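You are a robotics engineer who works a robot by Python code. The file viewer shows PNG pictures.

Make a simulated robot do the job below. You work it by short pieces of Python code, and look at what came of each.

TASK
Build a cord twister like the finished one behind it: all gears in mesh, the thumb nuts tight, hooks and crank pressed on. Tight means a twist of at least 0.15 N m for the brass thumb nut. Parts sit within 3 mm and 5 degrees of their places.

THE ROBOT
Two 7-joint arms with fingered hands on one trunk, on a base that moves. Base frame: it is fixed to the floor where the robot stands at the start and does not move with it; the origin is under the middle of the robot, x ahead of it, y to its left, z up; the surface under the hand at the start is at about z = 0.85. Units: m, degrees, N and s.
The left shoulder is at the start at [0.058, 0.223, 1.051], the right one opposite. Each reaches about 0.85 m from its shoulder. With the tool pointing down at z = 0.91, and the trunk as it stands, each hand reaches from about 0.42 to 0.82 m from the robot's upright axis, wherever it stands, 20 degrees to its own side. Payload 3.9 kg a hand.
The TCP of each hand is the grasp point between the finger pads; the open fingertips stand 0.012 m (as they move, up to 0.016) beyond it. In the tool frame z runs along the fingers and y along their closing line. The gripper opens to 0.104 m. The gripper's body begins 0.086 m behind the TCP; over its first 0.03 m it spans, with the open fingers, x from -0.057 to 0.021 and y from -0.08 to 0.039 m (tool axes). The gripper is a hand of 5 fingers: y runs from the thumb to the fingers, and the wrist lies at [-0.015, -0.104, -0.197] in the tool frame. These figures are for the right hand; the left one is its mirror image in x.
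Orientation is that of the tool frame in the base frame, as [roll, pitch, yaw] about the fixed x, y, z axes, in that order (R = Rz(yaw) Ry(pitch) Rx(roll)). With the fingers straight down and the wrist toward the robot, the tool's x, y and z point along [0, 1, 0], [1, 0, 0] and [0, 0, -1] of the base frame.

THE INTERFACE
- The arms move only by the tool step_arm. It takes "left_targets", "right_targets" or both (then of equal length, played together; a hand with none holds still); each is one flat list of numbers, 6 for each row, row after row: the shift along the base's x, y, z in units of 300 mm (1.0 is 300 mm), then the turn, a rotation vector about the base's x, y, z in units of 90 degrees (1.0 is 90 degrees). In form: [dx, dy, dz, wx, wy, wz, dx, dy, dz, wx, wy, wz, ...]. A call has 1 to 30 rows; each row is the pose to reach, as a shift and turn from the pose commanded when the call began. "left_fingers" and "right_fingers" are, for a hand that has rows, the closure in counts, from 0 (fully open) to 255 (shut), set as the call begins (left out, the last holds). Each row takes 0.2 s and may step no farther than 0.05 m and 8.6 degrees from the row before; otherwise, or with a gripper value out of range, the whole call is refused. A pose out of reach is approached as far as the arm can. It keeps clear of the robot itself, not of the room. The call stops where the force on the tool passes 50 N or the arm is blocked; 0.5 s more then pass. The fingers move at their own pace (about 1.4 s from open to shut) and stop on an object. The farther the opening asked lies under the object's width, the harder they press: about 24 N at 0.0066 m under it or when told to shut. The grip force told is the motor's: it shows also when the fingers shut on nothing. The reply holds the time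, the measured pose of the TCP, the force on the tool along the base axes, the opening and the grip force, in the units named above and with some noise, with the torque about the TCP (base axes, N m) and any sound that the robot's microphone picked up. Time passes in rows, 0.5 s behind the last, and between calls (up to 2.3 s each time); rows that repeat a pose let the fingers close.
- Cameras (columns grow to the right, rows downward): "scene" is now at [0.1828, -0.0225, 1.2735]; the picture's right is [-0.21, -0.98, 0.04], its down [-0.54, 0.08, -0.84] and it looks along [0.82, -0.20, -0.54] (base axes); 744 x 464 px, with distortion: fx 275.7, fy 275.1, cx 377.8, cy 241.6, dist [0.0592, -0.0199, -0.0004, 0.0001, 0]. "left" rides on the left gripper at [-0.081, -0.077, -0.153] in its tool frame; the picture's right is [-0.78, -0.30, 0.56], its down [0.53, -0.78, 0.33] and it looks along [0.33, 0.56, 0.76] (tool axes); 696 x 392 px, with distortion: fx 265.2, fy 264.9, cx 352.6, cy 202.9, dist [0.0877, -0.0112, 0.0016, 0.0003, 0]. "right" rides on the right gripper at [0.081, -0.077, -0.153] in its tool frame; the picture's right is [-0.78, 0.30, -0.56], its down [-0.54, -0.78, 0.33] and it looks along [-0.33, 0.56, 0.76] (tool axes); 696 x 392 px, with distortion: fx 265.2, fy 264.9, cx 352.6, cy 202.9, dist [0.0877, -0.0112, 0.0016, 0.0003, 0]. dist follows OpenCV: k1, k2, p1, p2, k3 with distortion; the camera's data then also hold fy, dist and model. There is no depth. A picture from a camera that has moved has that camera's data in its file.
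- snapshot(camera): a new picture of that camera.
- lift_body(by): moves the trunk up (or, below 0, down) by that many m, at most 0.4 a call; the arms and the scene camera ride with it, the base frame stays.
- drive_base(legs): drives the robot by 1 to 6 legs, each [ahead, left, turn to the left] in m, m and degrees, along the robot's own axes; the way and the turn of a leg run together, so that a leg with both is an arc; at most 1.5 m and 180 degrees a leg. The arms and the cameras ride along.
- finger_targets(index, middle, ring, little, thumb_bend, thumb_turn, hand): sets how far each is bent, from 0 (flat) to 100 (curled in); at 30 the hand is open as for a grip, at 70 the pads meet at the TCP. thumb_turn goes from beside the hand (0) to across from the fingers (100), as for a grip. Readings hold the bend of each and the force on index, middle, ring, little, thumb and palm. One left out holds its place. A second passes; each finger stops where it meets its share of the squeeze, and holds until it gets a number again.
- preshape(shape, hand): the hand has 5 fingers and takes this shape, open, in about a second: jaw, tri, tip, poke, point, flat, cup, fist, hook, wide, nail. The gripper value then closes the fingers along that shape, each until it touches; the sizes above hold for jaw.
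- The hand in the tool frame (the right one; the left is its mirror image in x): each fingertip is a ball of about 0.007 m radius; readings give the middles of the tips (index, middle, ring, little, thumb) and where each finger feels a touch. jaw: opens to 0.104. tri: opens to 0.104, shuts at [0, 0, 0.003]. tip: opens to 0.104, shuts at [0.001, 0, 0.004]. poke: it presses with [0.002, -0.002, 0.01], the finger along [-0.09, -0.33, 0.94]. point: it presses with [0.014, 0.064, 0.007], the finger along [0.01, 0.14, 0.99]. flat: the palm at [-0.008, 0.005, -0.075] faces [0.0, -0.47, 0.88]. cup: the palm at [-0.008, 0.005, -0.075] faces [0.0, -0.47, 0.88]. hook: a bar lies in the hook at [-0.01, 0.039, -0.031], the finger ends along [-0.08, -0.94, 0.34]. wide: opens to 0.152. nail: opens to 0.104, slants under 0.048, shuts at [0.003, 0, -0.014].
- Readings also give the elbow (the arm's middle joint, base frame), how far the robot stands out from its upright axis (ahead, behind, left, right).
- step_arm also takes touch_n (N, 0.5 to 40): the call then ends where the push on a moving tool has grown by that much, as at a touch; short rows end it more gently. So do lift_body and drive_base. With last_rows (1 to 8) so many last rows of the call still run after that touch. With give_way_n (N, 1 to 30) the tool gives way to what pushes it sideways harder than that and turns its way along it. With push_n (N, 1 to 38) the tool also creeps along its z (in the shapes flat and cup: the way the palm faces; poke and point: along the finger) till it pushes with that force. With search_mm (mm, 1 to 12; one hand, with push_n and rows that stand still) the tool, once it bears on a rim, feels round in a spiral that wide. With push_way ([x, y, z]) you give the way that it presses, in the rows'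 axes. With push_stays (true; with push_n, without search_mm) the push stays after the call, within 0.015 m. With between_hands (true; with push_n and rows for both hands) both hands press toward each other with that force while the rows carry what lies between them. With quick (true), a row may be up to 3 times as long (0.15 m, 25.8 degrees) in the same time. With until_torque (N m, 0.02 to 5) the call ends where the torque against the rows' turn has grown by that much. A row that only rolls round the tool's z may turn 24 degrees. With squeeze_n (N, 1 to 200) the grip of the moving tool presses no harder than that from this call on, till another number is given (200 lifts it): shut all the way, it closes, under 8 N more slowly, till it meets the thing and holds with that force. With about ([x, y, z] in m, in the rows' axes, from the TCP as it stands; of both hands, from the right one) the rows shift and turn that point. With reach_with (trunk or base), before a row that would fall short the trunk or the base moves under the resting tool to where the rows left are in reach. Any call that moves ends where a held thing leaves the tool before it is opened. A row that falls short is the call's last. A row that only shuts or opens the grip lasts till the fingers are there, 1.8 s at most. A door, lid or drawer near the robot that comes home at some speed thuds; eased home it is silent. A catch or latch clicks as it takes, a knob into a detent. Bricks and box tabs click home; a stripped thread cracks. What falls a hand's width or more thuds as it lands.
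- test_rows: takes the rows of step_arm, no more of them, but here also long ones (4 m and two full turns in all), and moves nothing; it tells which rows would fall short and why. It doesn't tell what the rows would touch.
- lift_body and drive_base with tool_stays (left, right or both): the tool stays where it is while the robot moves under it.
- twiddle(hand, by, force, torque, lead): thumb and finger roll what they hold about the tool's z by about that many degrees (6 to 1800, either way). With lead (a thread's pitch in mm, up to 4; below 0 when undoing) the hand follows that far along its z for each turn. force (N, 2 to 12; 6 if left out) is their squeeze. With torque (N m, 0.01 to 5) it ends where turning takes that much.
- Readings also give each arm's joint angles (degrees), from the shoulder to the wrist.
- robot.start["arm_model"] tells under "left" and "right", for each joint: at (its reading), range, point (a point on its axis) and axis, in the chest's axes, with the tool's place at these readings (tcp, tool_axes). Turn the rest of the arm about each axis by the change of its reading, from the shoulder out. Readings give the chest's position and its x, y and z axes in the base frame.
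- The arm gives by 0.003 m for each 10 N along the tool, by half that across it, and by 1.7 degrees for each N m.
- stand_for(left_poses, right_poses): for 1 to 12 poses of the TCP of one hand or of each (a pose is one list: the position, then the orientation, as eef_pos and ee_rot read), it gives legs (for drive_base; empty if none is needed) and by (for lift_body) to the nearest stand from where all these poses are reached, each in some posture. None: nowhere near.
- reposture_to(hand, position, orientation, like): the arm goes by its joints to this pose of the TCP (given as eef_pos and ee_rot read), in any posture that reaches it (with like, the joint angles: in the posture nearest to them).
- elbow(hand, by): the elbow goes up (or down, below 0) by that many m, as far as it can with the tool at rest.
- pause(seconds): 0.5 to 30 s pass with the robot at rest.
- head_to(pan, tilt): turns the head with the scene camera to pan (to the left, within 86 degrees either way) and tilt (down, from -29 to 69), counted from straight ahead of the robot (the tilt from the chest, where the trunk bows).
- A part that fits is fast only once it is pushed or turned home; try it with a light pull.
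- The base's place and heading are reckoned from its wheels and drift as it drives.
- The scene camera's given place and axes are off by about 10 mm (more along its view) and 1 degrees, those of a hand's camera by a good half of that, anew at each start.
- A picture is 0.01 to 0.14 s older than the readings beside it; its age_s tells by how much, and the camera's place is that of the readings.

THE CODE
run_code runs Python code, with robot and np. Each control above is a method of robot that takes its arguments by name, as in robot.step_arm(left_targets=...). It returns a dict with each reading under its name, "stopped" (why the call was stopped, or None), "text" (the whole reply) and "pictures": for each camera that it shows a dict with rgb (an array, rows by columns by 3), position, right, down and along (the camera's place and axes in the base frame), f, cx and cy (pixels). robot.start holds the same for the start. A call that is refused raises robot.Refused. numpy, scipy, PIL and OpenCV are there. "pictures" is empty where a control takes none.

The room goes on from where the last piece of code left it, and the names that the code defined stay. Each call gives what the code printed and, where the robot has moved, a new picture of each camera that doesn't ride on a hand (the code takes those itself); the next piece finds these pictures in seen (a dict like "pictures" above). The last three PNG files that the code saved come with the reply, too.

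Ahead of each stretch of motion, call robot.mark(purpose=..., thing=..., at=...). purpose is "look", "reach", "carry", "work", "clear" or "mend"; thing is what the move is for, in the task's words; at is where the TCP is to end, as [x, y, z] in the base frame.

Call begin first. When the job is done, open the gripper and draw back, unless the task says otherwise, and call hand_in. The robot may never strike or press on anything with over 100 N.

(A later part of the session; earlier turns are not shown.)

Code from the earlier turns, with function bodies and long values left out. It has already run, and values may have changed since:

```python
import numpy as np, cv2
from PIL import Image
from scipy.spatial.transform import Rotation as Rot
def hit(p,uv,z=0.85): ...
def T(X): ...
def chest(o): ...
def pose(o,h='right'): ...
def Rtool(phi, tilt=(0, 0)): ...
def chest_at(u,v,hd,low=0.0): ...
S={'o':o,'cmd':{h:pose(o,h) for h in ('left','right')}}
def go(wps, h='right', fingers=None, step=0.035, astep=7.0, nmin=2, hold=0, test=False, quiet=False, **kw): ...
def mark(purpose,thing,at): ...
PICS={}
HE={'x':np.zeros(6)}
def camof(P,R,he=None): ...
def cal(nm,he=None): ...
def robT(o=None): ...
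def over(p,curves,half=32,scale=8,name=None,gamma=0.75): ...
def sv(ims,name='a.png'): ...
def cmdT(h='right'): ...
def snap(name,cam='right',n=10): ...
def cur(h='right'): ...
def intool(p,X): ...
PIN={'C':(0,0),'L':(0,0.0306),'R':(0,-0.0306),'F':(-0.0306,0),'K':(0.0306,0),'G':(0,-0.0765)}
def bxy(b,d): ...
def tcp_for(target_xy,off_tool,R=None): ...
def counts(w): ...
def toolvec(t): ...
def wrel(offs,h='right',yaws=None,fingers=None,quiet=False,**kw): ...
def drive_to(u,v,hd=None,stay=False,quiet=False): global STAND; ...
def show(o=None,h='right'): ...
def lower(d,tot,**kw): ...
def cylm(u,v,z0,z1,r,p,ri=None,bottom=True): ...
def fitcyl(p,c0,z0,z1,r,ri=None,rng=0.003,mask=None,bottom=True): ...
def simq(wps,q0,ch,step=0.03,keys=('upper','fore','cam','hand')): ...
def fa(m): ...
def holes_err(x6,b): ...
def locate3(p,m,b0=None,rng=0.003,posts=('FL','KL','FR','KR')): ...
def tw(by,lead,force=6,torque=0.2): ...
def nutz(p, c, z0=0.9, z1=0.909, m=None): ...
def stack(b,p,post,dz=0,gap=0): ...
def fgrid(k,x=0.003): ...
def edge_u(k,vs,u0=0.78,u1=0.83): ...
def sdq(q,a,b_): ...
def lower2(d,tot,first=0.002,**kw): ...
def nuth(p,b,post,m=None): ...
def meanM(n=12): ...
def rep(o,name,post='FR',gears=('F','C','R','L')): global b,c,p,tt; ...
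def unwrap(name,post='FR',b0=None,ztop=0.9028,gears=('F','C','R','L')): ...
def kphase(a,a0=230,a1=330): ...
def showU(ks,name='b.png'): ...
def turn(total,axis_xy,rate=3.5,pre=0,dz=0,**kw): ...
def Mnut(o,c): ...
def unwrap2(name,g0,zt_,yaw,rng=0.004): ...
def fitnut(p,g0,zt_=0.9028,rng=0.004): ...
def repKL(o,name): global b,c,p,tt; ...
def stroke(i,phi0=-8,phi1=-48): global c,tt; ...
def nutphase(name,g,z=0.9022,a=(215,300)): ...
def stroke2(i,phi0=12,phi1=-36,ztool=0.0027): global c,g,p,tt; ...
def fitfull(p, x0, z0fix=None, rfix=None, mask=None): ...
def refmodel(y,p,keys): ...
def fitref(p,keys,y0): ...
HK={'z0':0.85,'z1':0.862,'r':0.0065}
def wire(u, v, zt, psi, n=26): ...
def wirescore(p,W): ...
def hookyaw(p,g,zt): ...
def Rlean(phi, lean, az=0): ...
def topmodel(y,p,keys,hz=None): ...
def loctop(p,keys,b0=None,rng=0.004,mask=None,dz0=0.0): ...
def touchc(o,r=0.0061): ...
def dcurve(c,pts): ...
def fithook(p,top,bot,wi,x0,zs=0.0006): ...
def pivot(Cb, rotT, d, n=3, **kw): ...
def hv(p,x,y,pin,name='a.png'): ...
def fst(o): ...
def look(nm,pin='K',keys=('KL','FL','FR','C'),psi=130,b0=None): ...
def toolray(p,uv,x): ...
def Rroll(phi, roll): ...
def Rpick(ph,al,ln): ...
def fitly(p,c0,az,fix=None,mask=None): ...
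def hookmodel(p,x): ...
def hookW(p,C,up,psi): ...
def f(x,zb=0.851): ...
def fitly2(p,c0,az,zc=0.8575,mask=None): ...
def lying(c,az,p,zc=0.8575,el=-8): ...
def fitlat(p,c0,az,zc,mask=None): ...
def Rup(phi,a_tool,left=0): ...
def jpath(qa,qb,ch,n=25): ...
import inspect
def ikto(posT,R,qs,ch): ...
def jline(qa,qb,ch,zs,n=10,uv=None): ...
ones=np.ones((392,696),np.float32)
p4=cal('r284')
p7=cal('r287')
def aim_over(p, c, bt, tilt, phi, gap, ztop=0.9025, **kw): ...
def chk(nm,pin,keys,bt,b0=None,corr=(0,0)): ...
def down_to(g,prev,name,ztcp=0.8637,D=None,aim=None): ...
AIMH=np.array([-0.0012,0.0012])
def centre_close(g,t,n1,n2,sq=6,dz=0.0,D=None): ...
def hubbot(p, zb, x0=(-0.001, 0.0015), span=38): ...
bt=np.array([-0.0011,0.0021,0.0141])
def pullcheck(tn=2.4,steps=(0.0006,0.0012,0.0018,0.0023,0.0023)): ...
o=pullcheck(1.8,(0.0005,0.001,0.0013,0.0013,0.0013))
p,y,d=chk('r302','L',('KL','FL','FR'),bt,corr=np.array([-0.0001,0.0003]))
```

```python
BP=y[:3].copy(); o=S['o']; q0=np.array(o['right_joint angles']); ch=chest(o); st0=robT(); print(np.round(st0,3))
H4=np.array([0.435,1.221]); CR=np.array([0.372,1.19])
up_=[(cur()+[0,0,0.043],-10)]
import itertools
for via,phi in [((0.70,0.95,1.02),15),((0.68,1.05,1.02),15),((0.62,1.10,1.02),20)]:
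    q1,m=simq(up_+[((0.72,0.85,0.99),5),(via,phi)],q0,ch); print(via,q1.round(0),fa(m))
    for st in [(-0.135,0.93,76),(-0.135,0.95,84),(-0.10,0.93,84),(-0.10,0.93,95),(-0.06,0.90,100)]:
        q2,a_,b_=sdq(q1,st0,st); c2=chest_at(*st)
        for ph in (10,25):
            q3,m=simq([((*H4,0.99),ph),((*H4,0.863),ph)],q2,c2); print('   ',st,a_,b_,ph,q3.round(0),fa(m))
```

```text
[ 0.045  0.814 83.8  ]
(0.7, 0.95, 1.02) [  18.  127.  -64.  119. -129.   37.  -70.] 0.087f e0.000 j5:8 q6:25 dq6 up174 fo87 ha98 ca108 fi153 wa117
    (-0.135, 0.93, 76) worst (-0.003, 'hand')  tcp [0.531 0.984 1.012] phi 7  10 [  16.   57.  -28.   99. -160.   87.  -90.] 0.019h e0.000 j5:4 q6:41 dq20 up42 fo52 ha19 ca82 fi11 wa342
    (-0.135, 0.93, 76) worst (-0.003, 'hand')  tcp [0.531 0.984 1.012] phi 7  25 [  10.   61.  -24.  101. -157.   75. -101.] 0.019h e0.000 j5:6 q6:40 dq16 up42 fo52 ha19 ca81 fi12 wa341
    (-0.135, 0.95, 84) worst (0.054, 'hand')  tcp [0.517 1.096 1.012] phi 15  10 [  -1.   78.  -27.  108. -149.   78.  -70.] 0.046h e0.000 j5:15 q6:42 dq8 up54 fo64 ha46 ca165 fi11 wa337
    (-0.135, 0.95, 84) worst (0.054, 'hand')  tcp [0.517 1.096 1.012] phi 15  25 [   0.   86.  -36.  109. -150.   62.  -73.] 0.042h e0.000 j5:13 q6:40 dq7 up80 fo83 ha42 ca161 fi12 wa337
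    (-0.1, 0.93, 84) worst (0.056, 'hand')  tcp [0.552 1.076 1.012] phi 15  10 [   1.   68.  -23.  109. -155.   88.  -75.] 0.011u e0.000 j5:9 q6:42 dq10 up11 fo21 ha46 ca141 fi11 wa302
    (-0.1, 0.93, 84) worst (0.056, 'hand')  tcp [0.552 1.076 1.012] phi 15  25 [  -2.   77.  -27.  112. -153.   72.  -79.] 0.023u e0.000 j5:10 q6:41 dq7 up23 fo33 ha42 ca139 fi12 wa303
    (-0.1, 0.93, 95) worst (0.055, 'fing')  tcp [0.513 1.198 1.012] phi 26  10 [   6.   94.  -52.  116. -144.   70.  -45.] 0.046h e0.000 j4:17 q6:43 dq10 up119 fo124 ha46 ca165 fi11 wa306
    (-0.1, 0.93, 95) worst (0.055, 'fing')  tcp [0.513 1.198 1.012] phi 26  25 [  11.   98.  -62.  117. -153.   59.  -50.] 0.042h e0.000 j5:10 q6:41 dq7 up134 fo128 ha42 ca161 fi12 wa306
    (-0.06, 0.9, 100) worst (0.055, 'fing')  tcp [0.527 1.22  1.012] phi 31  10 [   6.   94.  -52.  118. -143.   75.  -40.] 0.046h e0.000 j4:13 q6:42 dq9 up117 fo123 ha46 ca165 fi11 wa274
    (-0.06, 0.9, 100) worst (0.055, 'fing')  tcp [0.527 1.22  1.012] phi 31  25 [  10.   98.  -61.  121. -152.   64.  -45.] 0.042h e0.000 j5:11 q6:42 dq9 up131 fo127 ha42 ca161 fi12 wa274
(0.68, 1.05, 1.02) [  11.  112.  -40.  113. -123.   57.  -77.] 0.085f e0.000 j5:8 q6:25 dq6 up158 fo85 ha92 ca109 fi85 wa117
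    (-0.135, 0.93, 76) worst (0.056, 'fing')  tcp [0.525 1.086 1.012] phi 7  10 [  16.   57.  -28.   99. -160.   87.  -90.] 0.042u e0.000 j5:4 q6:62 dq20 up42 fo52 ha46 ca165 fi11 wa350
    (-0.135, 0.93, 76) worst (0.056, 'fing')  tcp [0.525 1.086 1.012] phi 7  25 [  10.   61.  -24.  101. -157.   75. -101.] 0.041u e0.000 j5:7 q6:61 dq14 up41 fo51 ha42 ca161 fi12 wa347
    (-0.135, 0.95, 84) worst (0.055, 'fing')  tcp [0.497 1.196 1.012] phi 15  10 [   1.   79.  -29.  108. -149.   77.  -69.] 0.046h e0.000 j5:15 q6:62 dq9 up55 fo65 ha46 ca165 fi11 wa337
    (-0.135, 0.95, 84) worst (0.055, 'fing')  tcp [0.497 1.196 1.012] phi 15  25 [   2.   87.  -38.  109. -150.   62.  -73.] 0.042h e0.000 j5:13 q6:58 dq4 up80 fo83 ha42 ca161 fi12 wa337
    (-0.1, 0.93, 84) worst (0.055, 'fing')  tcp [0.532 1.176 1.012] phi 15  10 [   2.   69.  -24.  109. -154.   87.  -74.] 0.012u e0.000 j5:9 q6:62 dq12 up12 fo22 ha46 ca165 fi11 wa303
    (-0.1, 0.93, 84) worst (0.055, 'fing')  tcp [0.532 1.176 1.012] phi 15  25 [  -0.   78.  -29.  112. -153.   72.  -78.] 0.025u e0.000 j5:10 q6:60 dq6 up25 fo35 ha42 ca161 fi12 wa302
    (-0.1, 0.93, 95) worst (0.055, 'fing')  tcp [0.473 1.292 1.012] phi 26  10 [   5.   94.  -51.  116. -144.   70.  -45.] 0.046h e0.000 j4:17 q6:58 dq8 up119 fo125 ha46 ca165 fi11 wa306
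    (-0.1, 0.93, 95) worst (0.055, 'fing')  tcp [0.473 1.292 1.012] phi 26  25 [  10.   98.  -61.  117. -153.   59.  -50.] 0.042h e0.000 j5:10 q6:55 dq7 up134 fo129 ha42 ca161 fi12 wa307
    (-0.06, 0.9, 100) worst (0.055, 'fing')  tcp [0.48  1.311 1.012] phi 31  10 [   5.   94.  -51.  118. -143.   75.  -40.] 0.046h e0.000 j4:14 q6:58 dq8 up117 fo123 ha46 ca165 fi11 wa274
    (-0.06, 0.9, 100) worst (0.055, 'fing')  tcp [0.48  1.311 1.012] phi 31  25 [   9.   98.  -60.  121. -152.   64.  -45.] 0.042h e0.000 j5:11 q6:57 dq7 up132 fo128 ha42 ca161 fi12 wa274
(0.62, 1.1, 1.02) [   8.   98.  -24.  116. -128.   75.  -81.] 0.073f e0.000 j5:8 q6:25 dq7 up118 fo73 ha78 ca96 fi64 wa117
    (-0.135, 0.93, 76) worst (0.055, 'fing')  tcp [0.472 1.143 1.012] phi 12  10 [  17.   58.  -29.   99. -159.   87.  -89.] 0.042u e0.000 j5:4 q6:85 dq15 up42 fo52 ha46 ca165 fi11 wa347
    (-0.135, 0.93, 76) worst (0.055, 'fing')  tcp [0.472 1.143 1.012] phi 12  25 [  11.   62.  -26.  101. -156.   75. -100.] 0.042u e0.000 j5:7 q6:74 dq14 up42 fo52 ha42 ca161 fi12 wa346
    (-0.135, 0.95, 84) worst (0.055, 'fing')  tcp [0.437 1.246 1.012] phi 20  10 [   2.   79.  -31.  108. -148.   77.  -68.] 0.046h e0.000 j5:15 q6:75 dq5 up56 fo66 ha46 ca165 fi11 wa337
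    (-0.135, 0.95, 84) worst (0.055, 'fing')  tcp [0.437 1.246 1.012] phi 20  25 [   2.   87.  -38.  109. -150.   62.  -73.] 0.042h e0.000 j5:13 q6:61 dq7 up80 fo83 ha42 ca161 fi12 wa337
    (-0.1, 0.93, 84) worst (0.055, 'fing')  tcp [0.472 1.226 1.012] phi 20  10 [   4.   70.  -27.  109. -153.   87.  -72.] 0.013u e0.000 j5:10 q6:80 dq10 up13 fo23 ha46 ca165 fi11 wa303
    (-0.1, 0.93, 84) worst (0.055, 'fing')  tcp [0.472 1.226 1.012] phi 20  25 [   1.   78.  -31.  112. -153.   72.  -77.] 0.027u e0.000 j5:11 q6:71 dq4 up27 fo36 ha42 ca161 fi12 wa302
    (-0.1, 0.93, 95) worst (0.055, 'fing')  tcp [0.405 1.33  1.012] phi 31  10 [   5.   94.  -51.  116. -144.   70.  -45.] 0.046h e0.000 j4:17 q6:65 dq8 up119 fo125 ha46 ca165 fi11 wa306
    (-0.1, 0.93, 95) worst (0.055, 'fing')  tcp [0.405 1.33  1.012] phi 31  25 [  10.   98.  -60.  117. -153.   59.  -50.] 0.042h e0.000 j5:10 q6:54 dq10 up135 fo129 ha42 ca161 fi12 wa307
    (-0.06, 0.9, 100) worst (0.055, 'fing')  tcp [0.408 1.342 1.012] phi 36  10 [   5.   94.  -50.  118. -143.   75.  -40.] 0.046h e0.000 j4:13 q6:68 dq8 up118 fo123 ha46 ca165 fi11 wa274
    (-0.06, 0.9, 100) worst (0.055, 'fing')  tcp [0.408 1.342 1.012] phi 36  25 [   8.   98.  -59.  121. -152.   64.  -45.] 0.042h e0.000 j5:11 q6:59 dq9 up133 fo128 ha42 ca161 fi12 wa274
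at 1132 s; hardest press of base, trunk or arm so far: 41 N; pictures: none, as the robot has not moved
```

```python
o=S['o']; print([ln for ln in o['text'].split('\n') if 'stand' in ln or 'elbow' in ln]); print('left tcp',T(pose(o,'left')[0]).round(3))
H1=np.array([0.765,0.257]); Fp=bxy(BP,PIN['F']); Rp=bxy(BP,PIN['R']); Gp=bxy(BP,PIN['G'])
stA=(-0.045,0.89,97)
for via,phi in [((0.66,1.06,1.0),10),((0.63,1.08,1.0),10)]:
    q1,m=simq(up_+[((0.72,0.85,0.975),0),(via,phi)],q0,ch); print(via,q1.round(0),fa(m))
    q2,a_,b_=sdq(q1,st0,stA); c2=chest_at(*stA); print(a_,b_)
    for ph in (10,20):
        q3,m=simq([((*H4,0.98),ph),((*H4,0.863),ph)],q2,c2); print('   ',ph,q3.round(0),fa(m))
        q3c,m=simq([((*CR,0.98),ph),((*CR,0.863),ph)],q2,c2); print('   crank',ph,q3c.round(0),fa(m))
print()
q3,m=simq([((*H4,0.98),15),((*H4,0.863),15)],q2,c2)
for stB in [(0.035,0.46,76),(0.035,0.48,80),(0.04,0.5,78)]:
  for via,phi in [((0.53,1.17,1.01),20),((0.60,1.12,1.01),15)]:
    q4,m=simq([((*H4,0.96),15),(via,phi)],q3,c2); q5,a_,b_=sdq(q4,stA,stB); c3=chest_at(*stB); print(stB,via,fa(m),a_,b_)
  q6,m=simq([((*Rp,0.96),-5),((*Rp,0.906),-5)],q5,c3); print('   R',q6.round(0),fa(m))
  for ph in (-25,-35):
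    q7,m=simq([((*Rp,0.95),-5),((0.74,0.40,0.97),-20),((*H1,0.93),ph),((*H1,0.863),ph)],q6,c3); print('   H1',ph,q7.round(0),fa(m))
  q8,m=simq([((*H1,0.93),ph),((0.74,0.40,0.97),-20),((*Fp,0.96),0),((*Fp,0.906),0)],q7,c3); print('   F',q8.round(0),fa(m))
```

```text
['left_elbow: [0.45, 1.0905, 1.2669]', 'right_elbow: [0.7968, 0.1451, 1.3796]', 'stands out: [0.545, 0.31, 0.504, 0.747]']
left tcp [-0.126  1.302  1.293]
(0.66, 1.06, 1.0) [  24.  101.  -45.  114. -128.   72.  -75.] 0.066f e0.000 j5:8 q6:26 dq6 up123 fo66 ha73 ca99 fi56 wa117
worst (0.035, 'fing')  tcp [0.494 1.277 0.992] phi 23 
    10 [  16.   86.  -54.  117. -144.   83.  -46.] 0.046h e0.000 j4:16 q6:74 dq8 up65 fo75 ha46 ca165 fi11 wa253
   crank 10 [  14.   81.  -54.  127. -148.   94.  -39.] 0.045u e0.000 j4:5 q6:74 dq7 up45 fo55 ha97 ca212 fi72 wa254
    20 [  15.   89.  -57.  119. -149.   75.  -51.] 0.043h e0.000 j4:14 q6:73 dq6 up77 fo83 ha43 ca162 fi11 wa253
   crank 20 [  13.   84.  -56.  129. -153.   88.  -44.] 0.055u e0.000 j4:3 q6:73 dq7 up55 fo65 ha94 ca209 fi71 wa254
(0.63, 1.08, 1.0) [  25.   95.  -42.  116. -131.   81.  -74.] 0.059f e0.000 j5:8 q6:26 dq6 up103 fo59 ha66 ca91 fi45 wa117
worst (0.035, 'fing')  tcp [0.46  1.29  0.992] phi 23 
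    10 [  16.   86.  -54.  117. -144.   83.  -46.] 0.046h e0.000 j4:16 q6:82 dq8 up65 fo75 ha46 ca165 fi11 wa253
   crank 10 [  14.   81.  -54.  127. -148.   94.  -39.] 0.045u e0.000 j4:5 q6:83 dq8 up45 fo55 ha97 ca212 fi72 wa254
    20 [  15.   89.  -56.  119. -149.   75.  -51.] 0.043h e0.000 j4:14 q6:75 dq7 up77 fo83 ha43 ca162 fi11 wa253
   crank 20 [  13.   84.  -56.  129. -153.   88.  -44.] 0.055u e0.000 j4:3 q6:81 dq7 up55 fo65 ha94 ca209 fi71 wa254

(0.035, 0.46, 76) (0.53, 1.17, 1.01) 0.059h e0.000 j4:15 q6:52 dq9 up82 fo89 ha59 ca178 fi23 wa253 worst (0.004, 'hand')  tcp [0.672 0.515 1.01 ] phi -1 
(0.035, 0.46, 76) (0.6, 1.12, 1.01) 0.059h e0.000 j4:15 q6:39 dq8 up82 fo89 ha59 ca161 fi22 wa253 worst (0.043, 'hand')  tcp [0.72  0.444 1.01 ] phi -6 
   R [  13.   88.  -40.   95. -135.   68.  -75.] 0.085f e0.000 j2:20 q6:43 dq7 up121 fo85 ha102 ca146 fi68 wa128
   H1 -25 [  39.  112. -117.   90. -150.   24.  -36.] 0.027h e0.000 j5:14 q6:21 dq7 up129 fo81 ha27 ca69 fi29 wa63
   H1 -35 [  28.  110. -108.   90. -137.   26.  -35.] 0.023h e0.000 j2:21 q6:24 dq7 up129 fo80 ha23 ca69 fi29 wa43
   F [  10.   83.  -32.   98. -140.   73.  -79.] 0.035h e0.000 j2:22 q6:25 dq7 up105 fo63 ha35 ca88 fi29 wa43
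(0.035, 0.48, 80) (0.53, 1.17, 1.01) 0.059h e0.000 j4:15 q6:52 dq9 up82 fo89 ha59 ca178 fi23 wa253 worst (0.005, 'hand')  tcp [0.667 0.58  1.01 ] phi 3 
(0.035, 0.48, 80) (0.6, 1.12, 1.01) 0.059h e0.000 j4:15 q6:39 dq8 up82 fo89 ha59 ca161 fi22 wa253 worst (0.043, 'hand')  tcp [0.719 0.511 1.01 ] phi -2 
   R [  16.   99.  -56.   99. -132.   57.  -65.] 0.089f e0.000 j2:20 q6:42 dq7 up128 fo89 ha102 ca143 fi98 wa128
   H1 -25 [  54.  118. -132.   88. -152.   21.  -39.] 0.027h e0.000 j5:12 q6:17 dq6 up137 fo81 ha27 ca69 fi29 wa63
   H1 -35 [  43.  114. -126.   88. -141.   23.  -34.] 0.023h e0.000 j2:18 q6:20 dq6 up137 fo80 ha23 ca69 fi29 wa43
   F [  12.   97.  -49.  103. -135.   61.  -66.] 0.035h e0.000 j2:18 q6:20 dq6 up119 fo64 ha35 ca88 fi29 wa43
(0.04, 0.5, 78) (0.53, 1.17, 1.01) 0.059h e0.000 j4:15 q6:52 dq9 up82 fo89 ha59 ca178 fi23 wa253 worst (0.008, 'hand')  tcp [0.675 0.578 1.01 ] phi 1 
(0.04, 0.5, 78) (0.6, 1.12, 1.01) 0.059h e0.000 j4:15 q6:39 dq8 up82 fo89 ha59 ca161 fi22 wa253 worst (0.045, 'hand')  tcp [0.725 0.507 1.01 ] phi -4 
   R [  16.  100.  -56.  101. -133.   57.  -65.] 0.089f e0.000 j2:20 q6:43 dq7 up126 fo89 ha102 ca146 fi96 wa128
   H1 -25 [  55.  118. -131.   88. -153.   21.  -40.] 0.027h e0.000 j5:11 q6:16 dq6 up134 fo81 ha27 ca69 fi29 wa63
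   H1 -35 [  44.  114. -126.   88. -142.   23.  -34.] 0.023h e0.000 j2:18 q6:19 dq6 up134 fo80 ha23 ca69 fi29 wa43
   F [  13.   97.  -49.  105. -136.   62.  -66.] 0.035h e0.000 j2:18 q6:19 dq6 up117 fo65 ha35 ca88 fi29 wa43
at 1132 s; hardest press of base, trunk or arm so far: 41 N; pictures: none, as the robot has not moved
```

```python
c=cmdT(); mark('clear','hook',c+[0,0,0.043])
o=wrel([(0,0,-0.0006),(0,0,-0.001),(0,0,-0.001)],fingers=212,squeeze_n=6); fst(o)
if max(o['right_finger forces'])<0.6:
    c=cmdT(); o=go([(c+[0,0,0.02],None),(c+[-0.002,0.002,0.045],-10)],step=0.012)
    p,y=look('r303','L',('KL','FL','FR','C'),psi=-30)
def carried(uv,sa,sb):
    a=np.radians(sb[2]-sa[2]); Rm=np.array([[np.cos(a),-np.sin(a)],[np.sin(a),np.cos(a)]]); return Rm@(np.array(uv)-sa[:2])+sb[:2]
q0=np.array(S['o']['right_joint angles']); stA=np.array((-0.06,0.89,97)); st0=np.array(robT())
for end in [(0.435,1.221),(0.45,1.24),(0.46,1.26)]:
    via=carried(end,stA,st0); q1,m=simq([((0.72,0.85,0.98),0),((*via,1.01),3)],q0,ch); q2,a_,b_=sdq(q1,st0,stA); print(via.round(3),fa(m),a_,b_)
```

```text
pos [0.7347 0.6899 0.9055] read [ 1.   1.  -0.7] cmd [0.9 1.6 0.1] phi -10.0 z [-0.026 -0.008] F [0.9 0.6 0.1] M [ 0.01  0.02 -0.03] open 0.0169 ff [0.0, 0.0, 0.1, 0.0, 0.0, 0.1]
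  q [50, 127, -120, 106, -157, 28, -47] clr 0.082 fore elb [0.524 0.617 1.377] t 1133.8
bend [63.0, 63.0, 96.0, 96.0, 64.0, 100.0] ff [0.0, 0.0, 0.1, 0.0, 0.0, 0.1] touch None 
 tips [[0.0084, 0.0164, 0.0041], [-0.0098, 0.0164, 0.004], [0.0003, -0.0165, 0.0031]] tri
pos [0.7337 0.6922 0.9515] read [ 0.3  2.2 -0.3] cmd [-0.1  1.3 -0.9] phi -10.0 z [ 0.001 -0.002] F [ 0.6 -0.4  0.7] M [ 0.    0.   -0.01] open 0.0169 ff [0.0, 0.1, 0.0, 0.1, 0.0, 0.0]
  q [43, 133, -113, 111, -154, 28, -50] clr 0.09 fore elb [0.504 0.616 1.414] t 1135.7
Traceback (most recent call last):
  File "code327", line 4, in look
    p=snap(nm); y,s,c2=loctop(p,list(keys),b0,rng=0.004); c=bxy(y,PIN[pin]); print(y.round(4),round(s,2),c.round(4),'in tool',intool(p,(*c,0.9025+y[3])).round(4))
  File "code23", line 13, in snap
    p['pose']=best(p['o']); return cal(name)
                                   ~~~^^^^^^
  File "code13", line 12, in cal
    p=dict(PICS[nm]); p.update(camof(*p.get('pose',pose(p['o'])),he)); return p
                               ~~~~~^^^^^^^^^^^^^^^^^^^^^^^^^^^^^^^^
  File "code13", line 9, in camof
    Rc=(R@Rot.from_rotvec(he[3:]).as_matrix()@CR.T).T
        ~~~~~~~~~~~~~~~~~~~~~~~~~~~~~~~~~~~~~^~~~~
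ValueError: matmul: Input operand 1 has a mismatch in its core dimension 0, with gufunc signature (n?,k),(k,m?)->(n?,m?) (size 2 is different from 3)
at 1136 s; hardest press of base, trunk or arm so far: 41 N; pictures: scene
```

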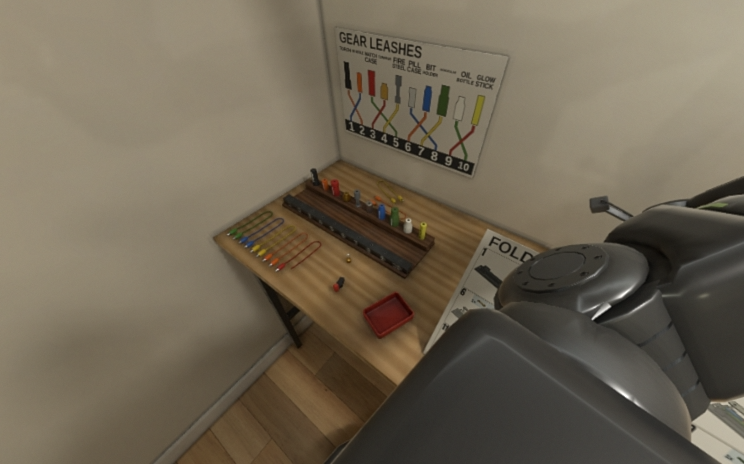

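```python
CRANK=np.array([0.372,1.19])
import re
src=inspect.getsource(camof); print({n:type(globals().get(n)) for n in set(re.findall(r'[A-Za-z_]+[0-9]*',src)) if n in globals()})
```

```text
{'x': <class 'numpy.ndarray'>, 'CT': <class 'numpy.ndarray'>, 'HE': <class 'dict'>, 'Rot': <class 'type'>, 'P': <class 'numpy.ndarray'>, 'CR': <class 'numpy.ndarray'>, 'T': <class 'function'>, 'R': <class 'numpy.ndarray'>, 'camof': <class 'function'>}
at 1136 s; hardest press of base, trunk or arm so far: 41 N; pictures: none, as the robot has not moved
```

```python
def recov(pp):
    Rc=np.array([pp['right'],pp['down'],pp['along']]); return ((pp['pose'][1]@Rot.from_rotvec(HE['x'][3:]).as_matrix()).T@Rc.T).T
CR=recov(p7); print(CR.round(4),np.abs(CR-recov(p4)).max())
p,y=look('r303','L',('KL','FL','FR','C'),psi=-30)
def carried(uv,sa,sb):
    a=np.radians(sb[2]-sa[2]); Rm=np.array([[np.cos(a),-np.sin(a)],[np.sin(a),np.cos(a)]]); return Rm@(np.array(uv)-sa[:2])+sb[:2]
q0=np.array(S['o']['right_joint angles']); stA=np.array((-0.06,0.89,97)); st0=np.array(robT()); ch=chest(S['o'])
for end in [(0.435,1.221),(0.45,1.24),(0.46,1.26)]:
    via=carried(end,stA,st0); q1,m=simq([((0.72,0.85,0.98),0),((*via,1.01),3)],q0,ch); q2,a_,b_=sdq(q1,st0,stA); print(via.round(3),fa(m),a_,b_)
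```

```text
[[-0.7763  0.2967 -0.5562]
 [-0.5356 -0.7758  0.3336]
 [-0.3325  0.5569  0.7612]] 1.3322676295501878e-15
[ 0.7366  0.6584 -1.7255 -0.002 ] 0.38 [0.7375 0.6888] in tool [-0.0026  0.0042  0.0511]
[0.603 1.023] 0.045h e0.000 j5:12 q6:28 dq7 up134 fo46 ha45 ca66 fi81 wa122 worst (0.055, 'fing')  tcp [0.432 1.228 1.002] phi 16 
[0.622 1.038] 0.057f e0.000 j5:11 q6:28 dq6 up128 fo57 ha62 ca83 fi74 wa122 worst (0.046, 'fing')  tcp [0.447 1.247 1.002] phi 16 
[0.636 1.055] 0.064f e0.000 j5:11 q6:28 dq6 up118 fo64 ha70 ca93 fi62 wa123 worst (0.045, 'fing')  tcp [0.457 1.267 1.002] phi 16
at 1136 s; hardest press of base, trunk or arm so far: 41 N; pictures: a.png, b.png
```

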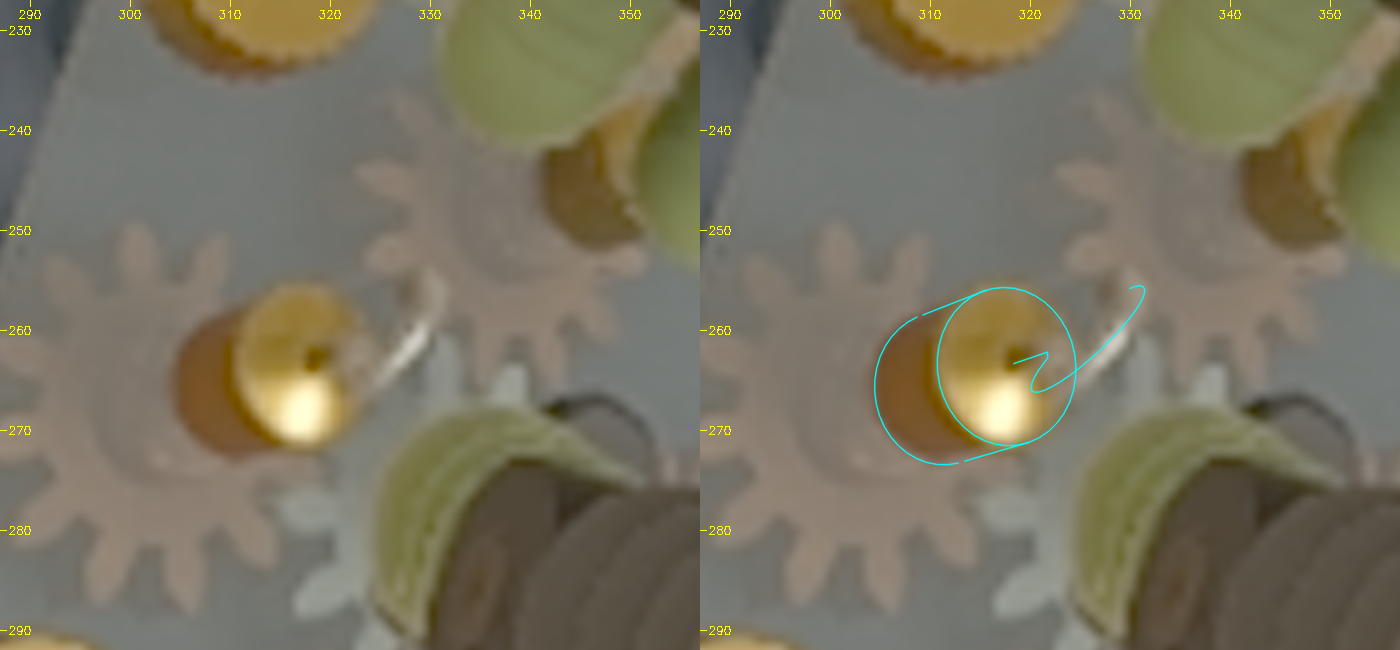

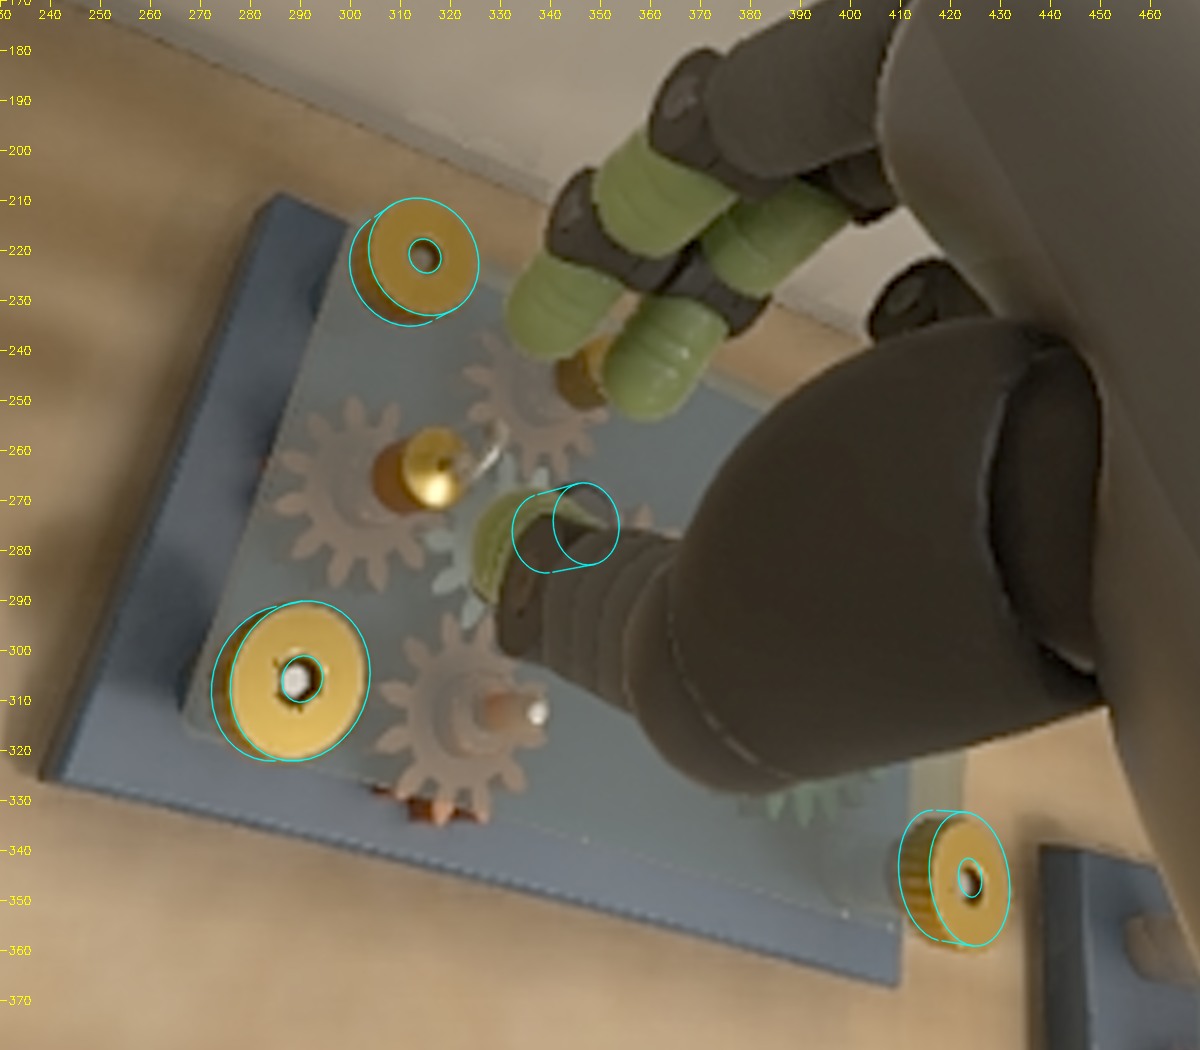

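```python
show(); fst(S['o']); print(np.round(robT(),3), sorted([k for k in PICS if k.startswith('r') and k[1:].isdigit()],key=lambda s:int(s[1:]))[-3:], BP, CR.shape)
r=robot.snapshot(camera='right'); print({k:v for k,v in r.items() if k!='pictures'}); pp=r['pictures']['right']; print(T(pp['position']).round(4), T(cal('r303')['position']).round(4))
```

```text
pos [0.7337 0.6922 0.9515] read [ 0.3  2.2 -0.3] cmd [-0.1  1.3 -0.9] phi -10.0 z [ 0.001 -0.002] F [ 0.6 -0.4  0.7] M [ 0.    0.   -0.01] open 0.0169 ff [0.0, 0.1, 0.0, 0.1, 0.0, 0.0]
  q [43, 133, -113, 111, -154, 28, -50] clr 0.09 fore elb [0.504 0.616 1.414] t 1135.7
bend [63.0, 63.0, 95.0, 96.0, 64.0, 100.0] ff [0.0, 0.1, 0.0, 0.1, 0.0, 0.0] touch None 
 tips [[0.0084, 0.0164, 0.0041], [-0.0098, 0.0164, 0.004], [0.0003, -0.0165, 0.0031]] tri
[ 0.045  0.814 83.8  ] ['r301', 'r302', 'r303'] [ 0.7362367   0.6584061  -2.06406109] (3, 3)
{'stopped': None, 'text': 'taken', 'taken': ''}
[0.6728 0.7869 1.1041] [0.6766 0.7825 1.1067]
at 1136 s; hardest press of base, trunk or arm so far: 41 N; pictures: none, as the robot has not moved
```

```python
BP=y[:3].copy(); mark('reach','hook',(*H4,0.864))
via=carried((0.44,1.232),stA,st0); wps=[((0.72,0.85,0.98),0),((*via,1.008),3)]
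q1,m=simq(wps,q0,ch); q2,a_,b_=sdq(q1,st0,stA); print(via.round(3),fa(m),a_,b_)
o=go(wps,fingers=counts(0.027),step=0.04)
if not o['stopped']:
    o=drive_to(*stA)
    p=snap('r304'); g,s=fitcyl(p,H4,**HK,rng=0.016,mask=ones); print(g,s,intool(p,(*g,0.8585))); sv([over(p,cylm(*g,HK['z0'],HK['z1'],HK['r'],p),40,8)]); Image.fromarray(p['rgb']).resize((1392,784),Image.BICUBIC).save('b.png')
```

```text
[0.61  1.032] 0.050f e0.000 j5:11 q6:28 dq6 up128 fo50 ha52 ca74 fi73 wa122 worst (0.047, 'fing')  tcp [0.437 1.239 1.   ] phi 16 
pos [0.6132 1.0328 1.0086] read [-0.3  1.7 -2. ] cmd [-2.9 -0.3 -0.6] phi 2.8 z [ 0.001 -0.003] F [0.7 0.6 0.1] M [-0.03 -0.01 -0.04] open 0.0254 ff [0.0, 0.0, 0.0, 0.0, 0.0, 0.1]
  q [24, 104, -45, 125, -127, 81, -62] clr 0.068 hand elb [0.589 0.748 1.331] t 1138.9
robot [-0.061  0.888 96.6  ] took 1.9
pos [0.4431 1.2307 1.0077] read [ 0.4  1.3 -1.2] cmd [ 0.1  0.4 -0.4] phi 15.8 z [ 0.002 -0.002] F [-0.3  0.   0.4] M [ 0.01  0.02 -0.01] open 0.0254 ff [0.0, 0.0, 0.1, 0.0, 0.0, 0.0]
  q [24, 103, -45, 125, -127, 81, -62] clr 0.113 fing elb [0.483 0.947 1.329] t 1140.8
[0.42906205 1.22562988] 0.5983775095675579 [-0.00074672 -0.01513817  0.14921952]
at 1141 s; hardest press of base, trunk or arm so far: 41 N; pictures: scene, a.png, b.png
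```

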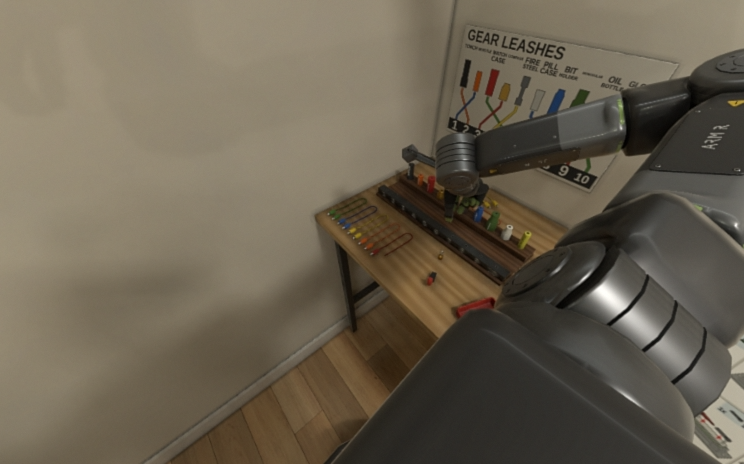

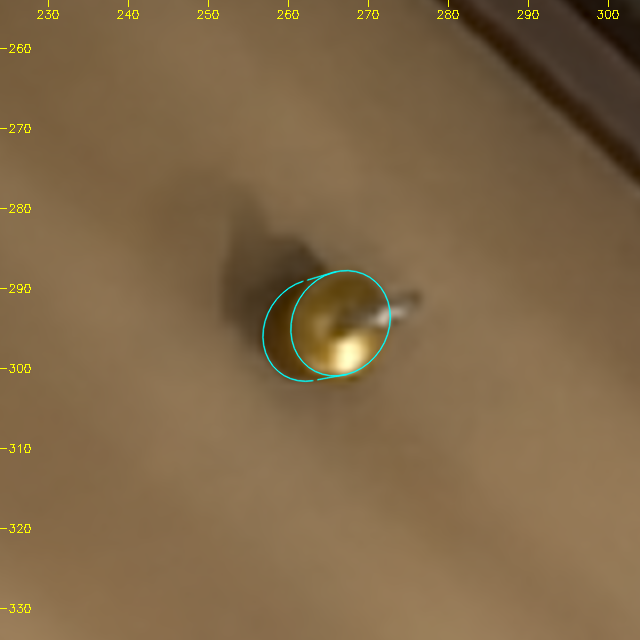

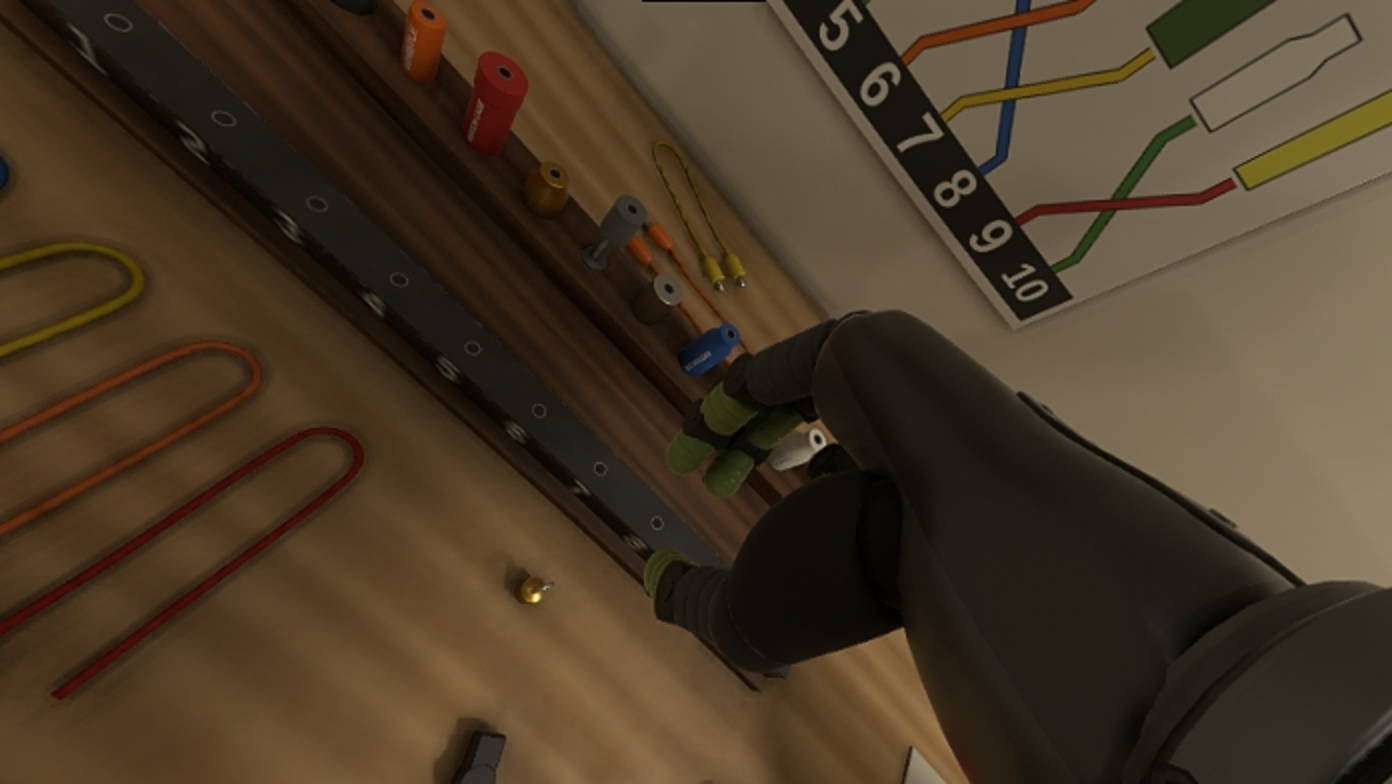

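```python
H4=g.copy()
print('board edge',T(hit(p,np.array([[240,224.5],[300,277]]),0.85)).round(3),'bar top edge',T(hit(p,np.array([[250,199],[300,243.]]),0.885)).round(3))
tx=tcp_for(H4,AIMH,Rtool(16)); q1,m=simq([((*tx,0.91),16),((*tx,0.863),16)],np.array(S['o']['right_joint angles']),chest(S['o'])); print(q1.round(0),fa(m))
o=go([((*tx,0.96),16),((*tx,0.908),16)],step=0.03)
p=snap('r305'); g,s=fitcyl(p,H4,**HK,rng=0.005,mask=ones); print(g,s,intool(p,(*g,0.8585))); sv([over(p,cylm(*g,HK['z0'],HK['z1'],HK['r'],p),40,8)]); Image.fromarray(p['rgb']).resize((1392,784),Image.BICUBIC).save('b.png')
```

```text
board edge [[0.467 1.299 0.85 ]
 [0.471 1.205 0.85 ]] bar top edge [[0.481 1.311 0.885]
 [0.485 1.239 0.885]]
[  15.   85.  -54.  115. -147.   78.  -52.] 0.049h e0.000 j5:16 q6:77 dq3 up68 fo77 ha49 ca169 fi18 wa267
pos [0.4284 1.2267 0.9094] read [-0.1  0.8 -1. ] cmd [-0.8 -0.2 -1.4] phi 15.7 z [ 0.    -0.002] F [-0.1  0.3 -0.6] M [ 0.03 -0.02  0.  ] open 0.0254 ff [0.0, 0.0, 0.1, 0.0, 0.0, 0.0]
  q [16, 91, -50, 120, -141, 80, -53] clr 0.034 fing elb [0.487 0.974 1.261] t 1142.3
[0.42869087 1.22518628] 0.6446267736355495 [-0.00140857 -0.00005986  0.05090804]
at 1142 s; hardest press of base, trunk or arm so far: 41 N; pictures: scene, a.png, b.png
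```

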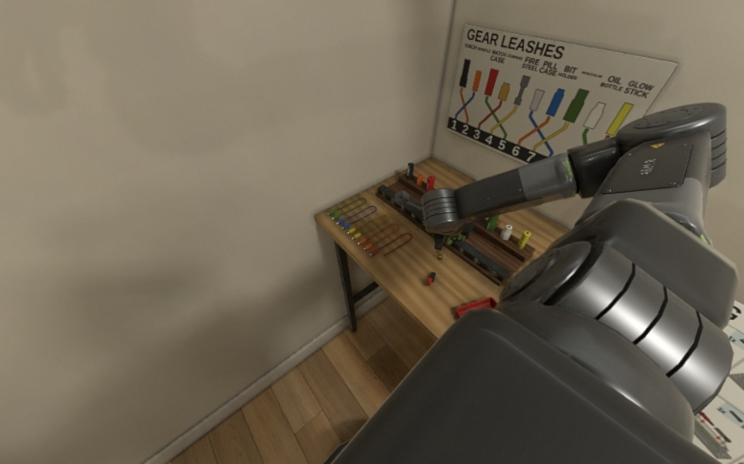

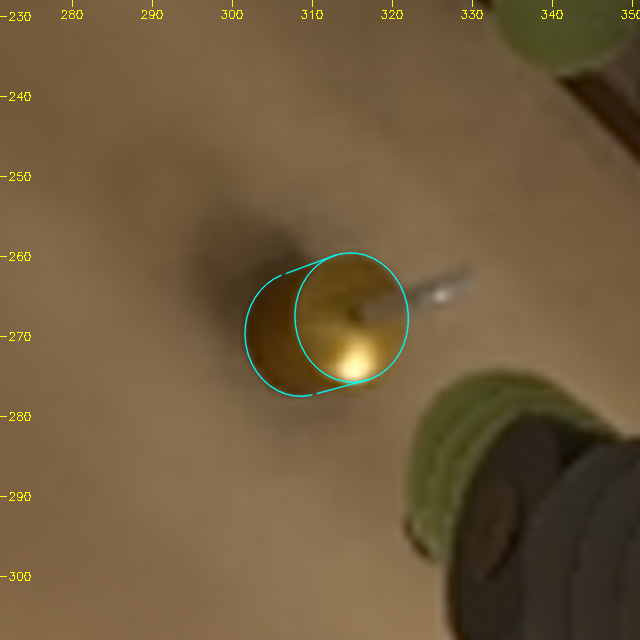

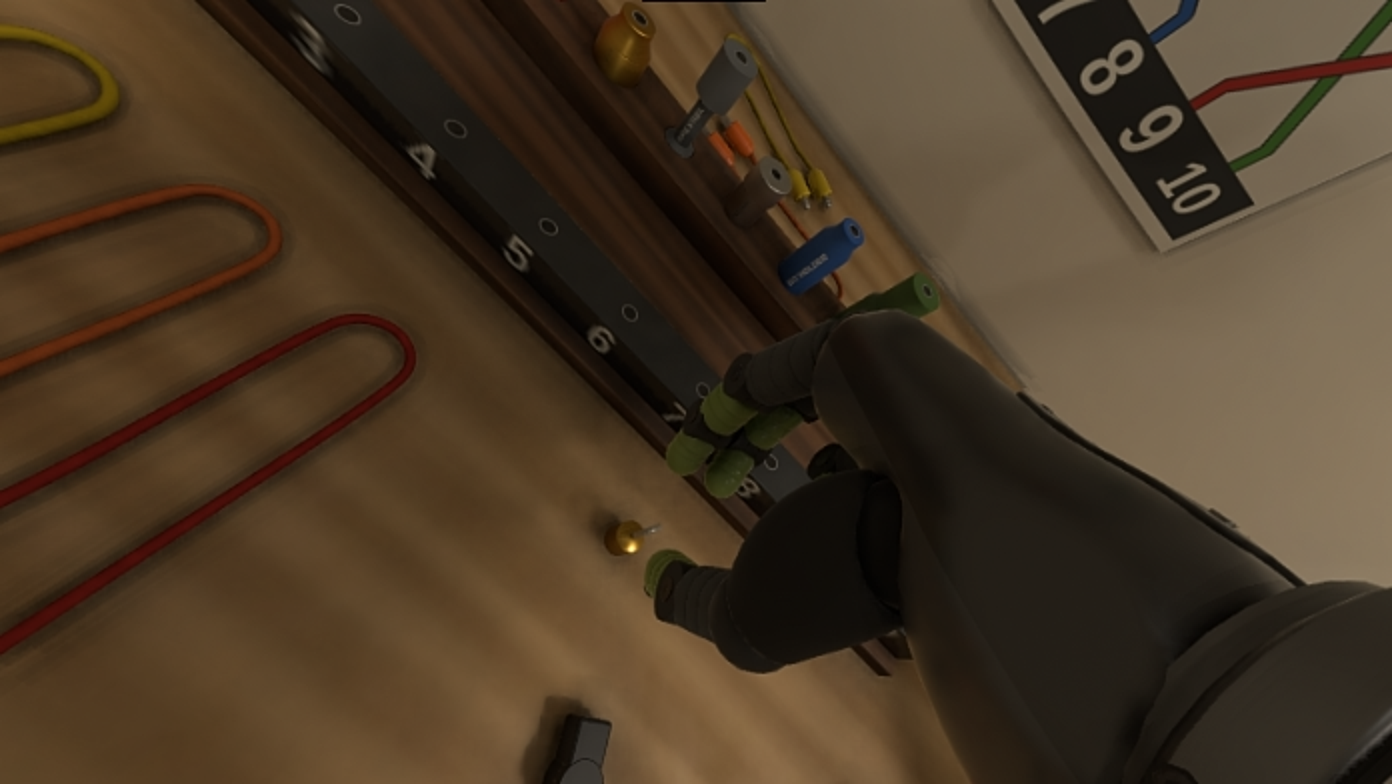

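```python
H4=g.copy()
def down_to(g,prev,name,ztcp=0.8637,D=None,aim=None,fingers=None):
    D=D or HK; aim=AIMH if aim is None else aim
    p=cal(prev); t=intool(p,(*g,ztcp-0.004)); d=toolvec([t[0]-aim[0],t[1]-aim[1],0]); c=(cmdT()+cur())/2; dz=ztcp-c[2]
    o=go([(c+[d[0],d[1],dz*0.4],None),(c+[d[0],d[1],dz],None)],step=0.008,touch_n=2.5,fingers=fingers)
    p=snap(name); g,s=fitcyl(p,g,**D,mask=ones); t=intool(p,(*g,ztcp-0.004)); print(g,round(s,2),t)
    sv([over(p,cylm(*g,D['z0'],D['z1'],D['r'],p),40,8)]); return g,t
g,t=down_to(H4,'r305','r306',ztcp=0.8636,fingers=counts(0.022))
if not S['o']['stopped'] and np.hypot(*(t[:2]-AIMH))<0.003: g,t=centre_close(g,t,'r307','r308')
```

```text
pos [0.428  1.2251 0.8633] read [-0.5  1.  -0.7] cmd [-1.1  0.9  0.3] phi 15.8 z [ 0.002 -0.002] F [-0.1 -0.1  0.1] M [ 0.04 -0.02  0.05] open 0.0225 ff [0.2, 0.0, 0.0, 0.0, 0.0, 0.0]
  q [14, 85, -53, 115, -147, 78, -51] clr 0.017 fing elb [0.484 0.981 1.228] t 1144.9
[0.42888498 1.2254776 ] 0.56 [0.00014653 0.00099976 0.0036718 ]
[0.42913737 1.22535383] 0.56 [-0.00108399  0.00088942  0.00474004] [0.42798658 1.22616579 0.86423819]
pos [0.4281 1.2261 0.8642] read [0.9 0.2 0.5] cmd [-1.7  0.9 -0.6] phi 15.8 z [ 0.    -0.003] F [ 0.3 -0.4 -0.2] M [-0.01  0.   -0.02] open 0.0101 ff [1.9, 2.5, 0.0, 0.1, 4.1, 0.0]
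  q [14, 85, -53, 115, -147, 78, -52] clr 0.018 fing elb [0.484 0.981 1.228] t 1146.9
bend [68.0, 69.0, 97.0, 98.0, 66.0, 100.0] ff [1.9, 2.5, 0.0, 0.1, 4.1, 0.0] touch [[0.0039, 0.0075, 0.0034], [-0.0047, 0.0057, 0.0025], None, None, [0.0008, -0.0048, 0.0023]] 
 tips [[0.0078, 0.01, 0.0031], [-0.0091, 0.0091, 0.0028], [0.0006, -0.0108, 0.0028]] tri
at 1147 s; hardest press of base, trunk or arm so far: 41 N; pictures: scene, a.png
```

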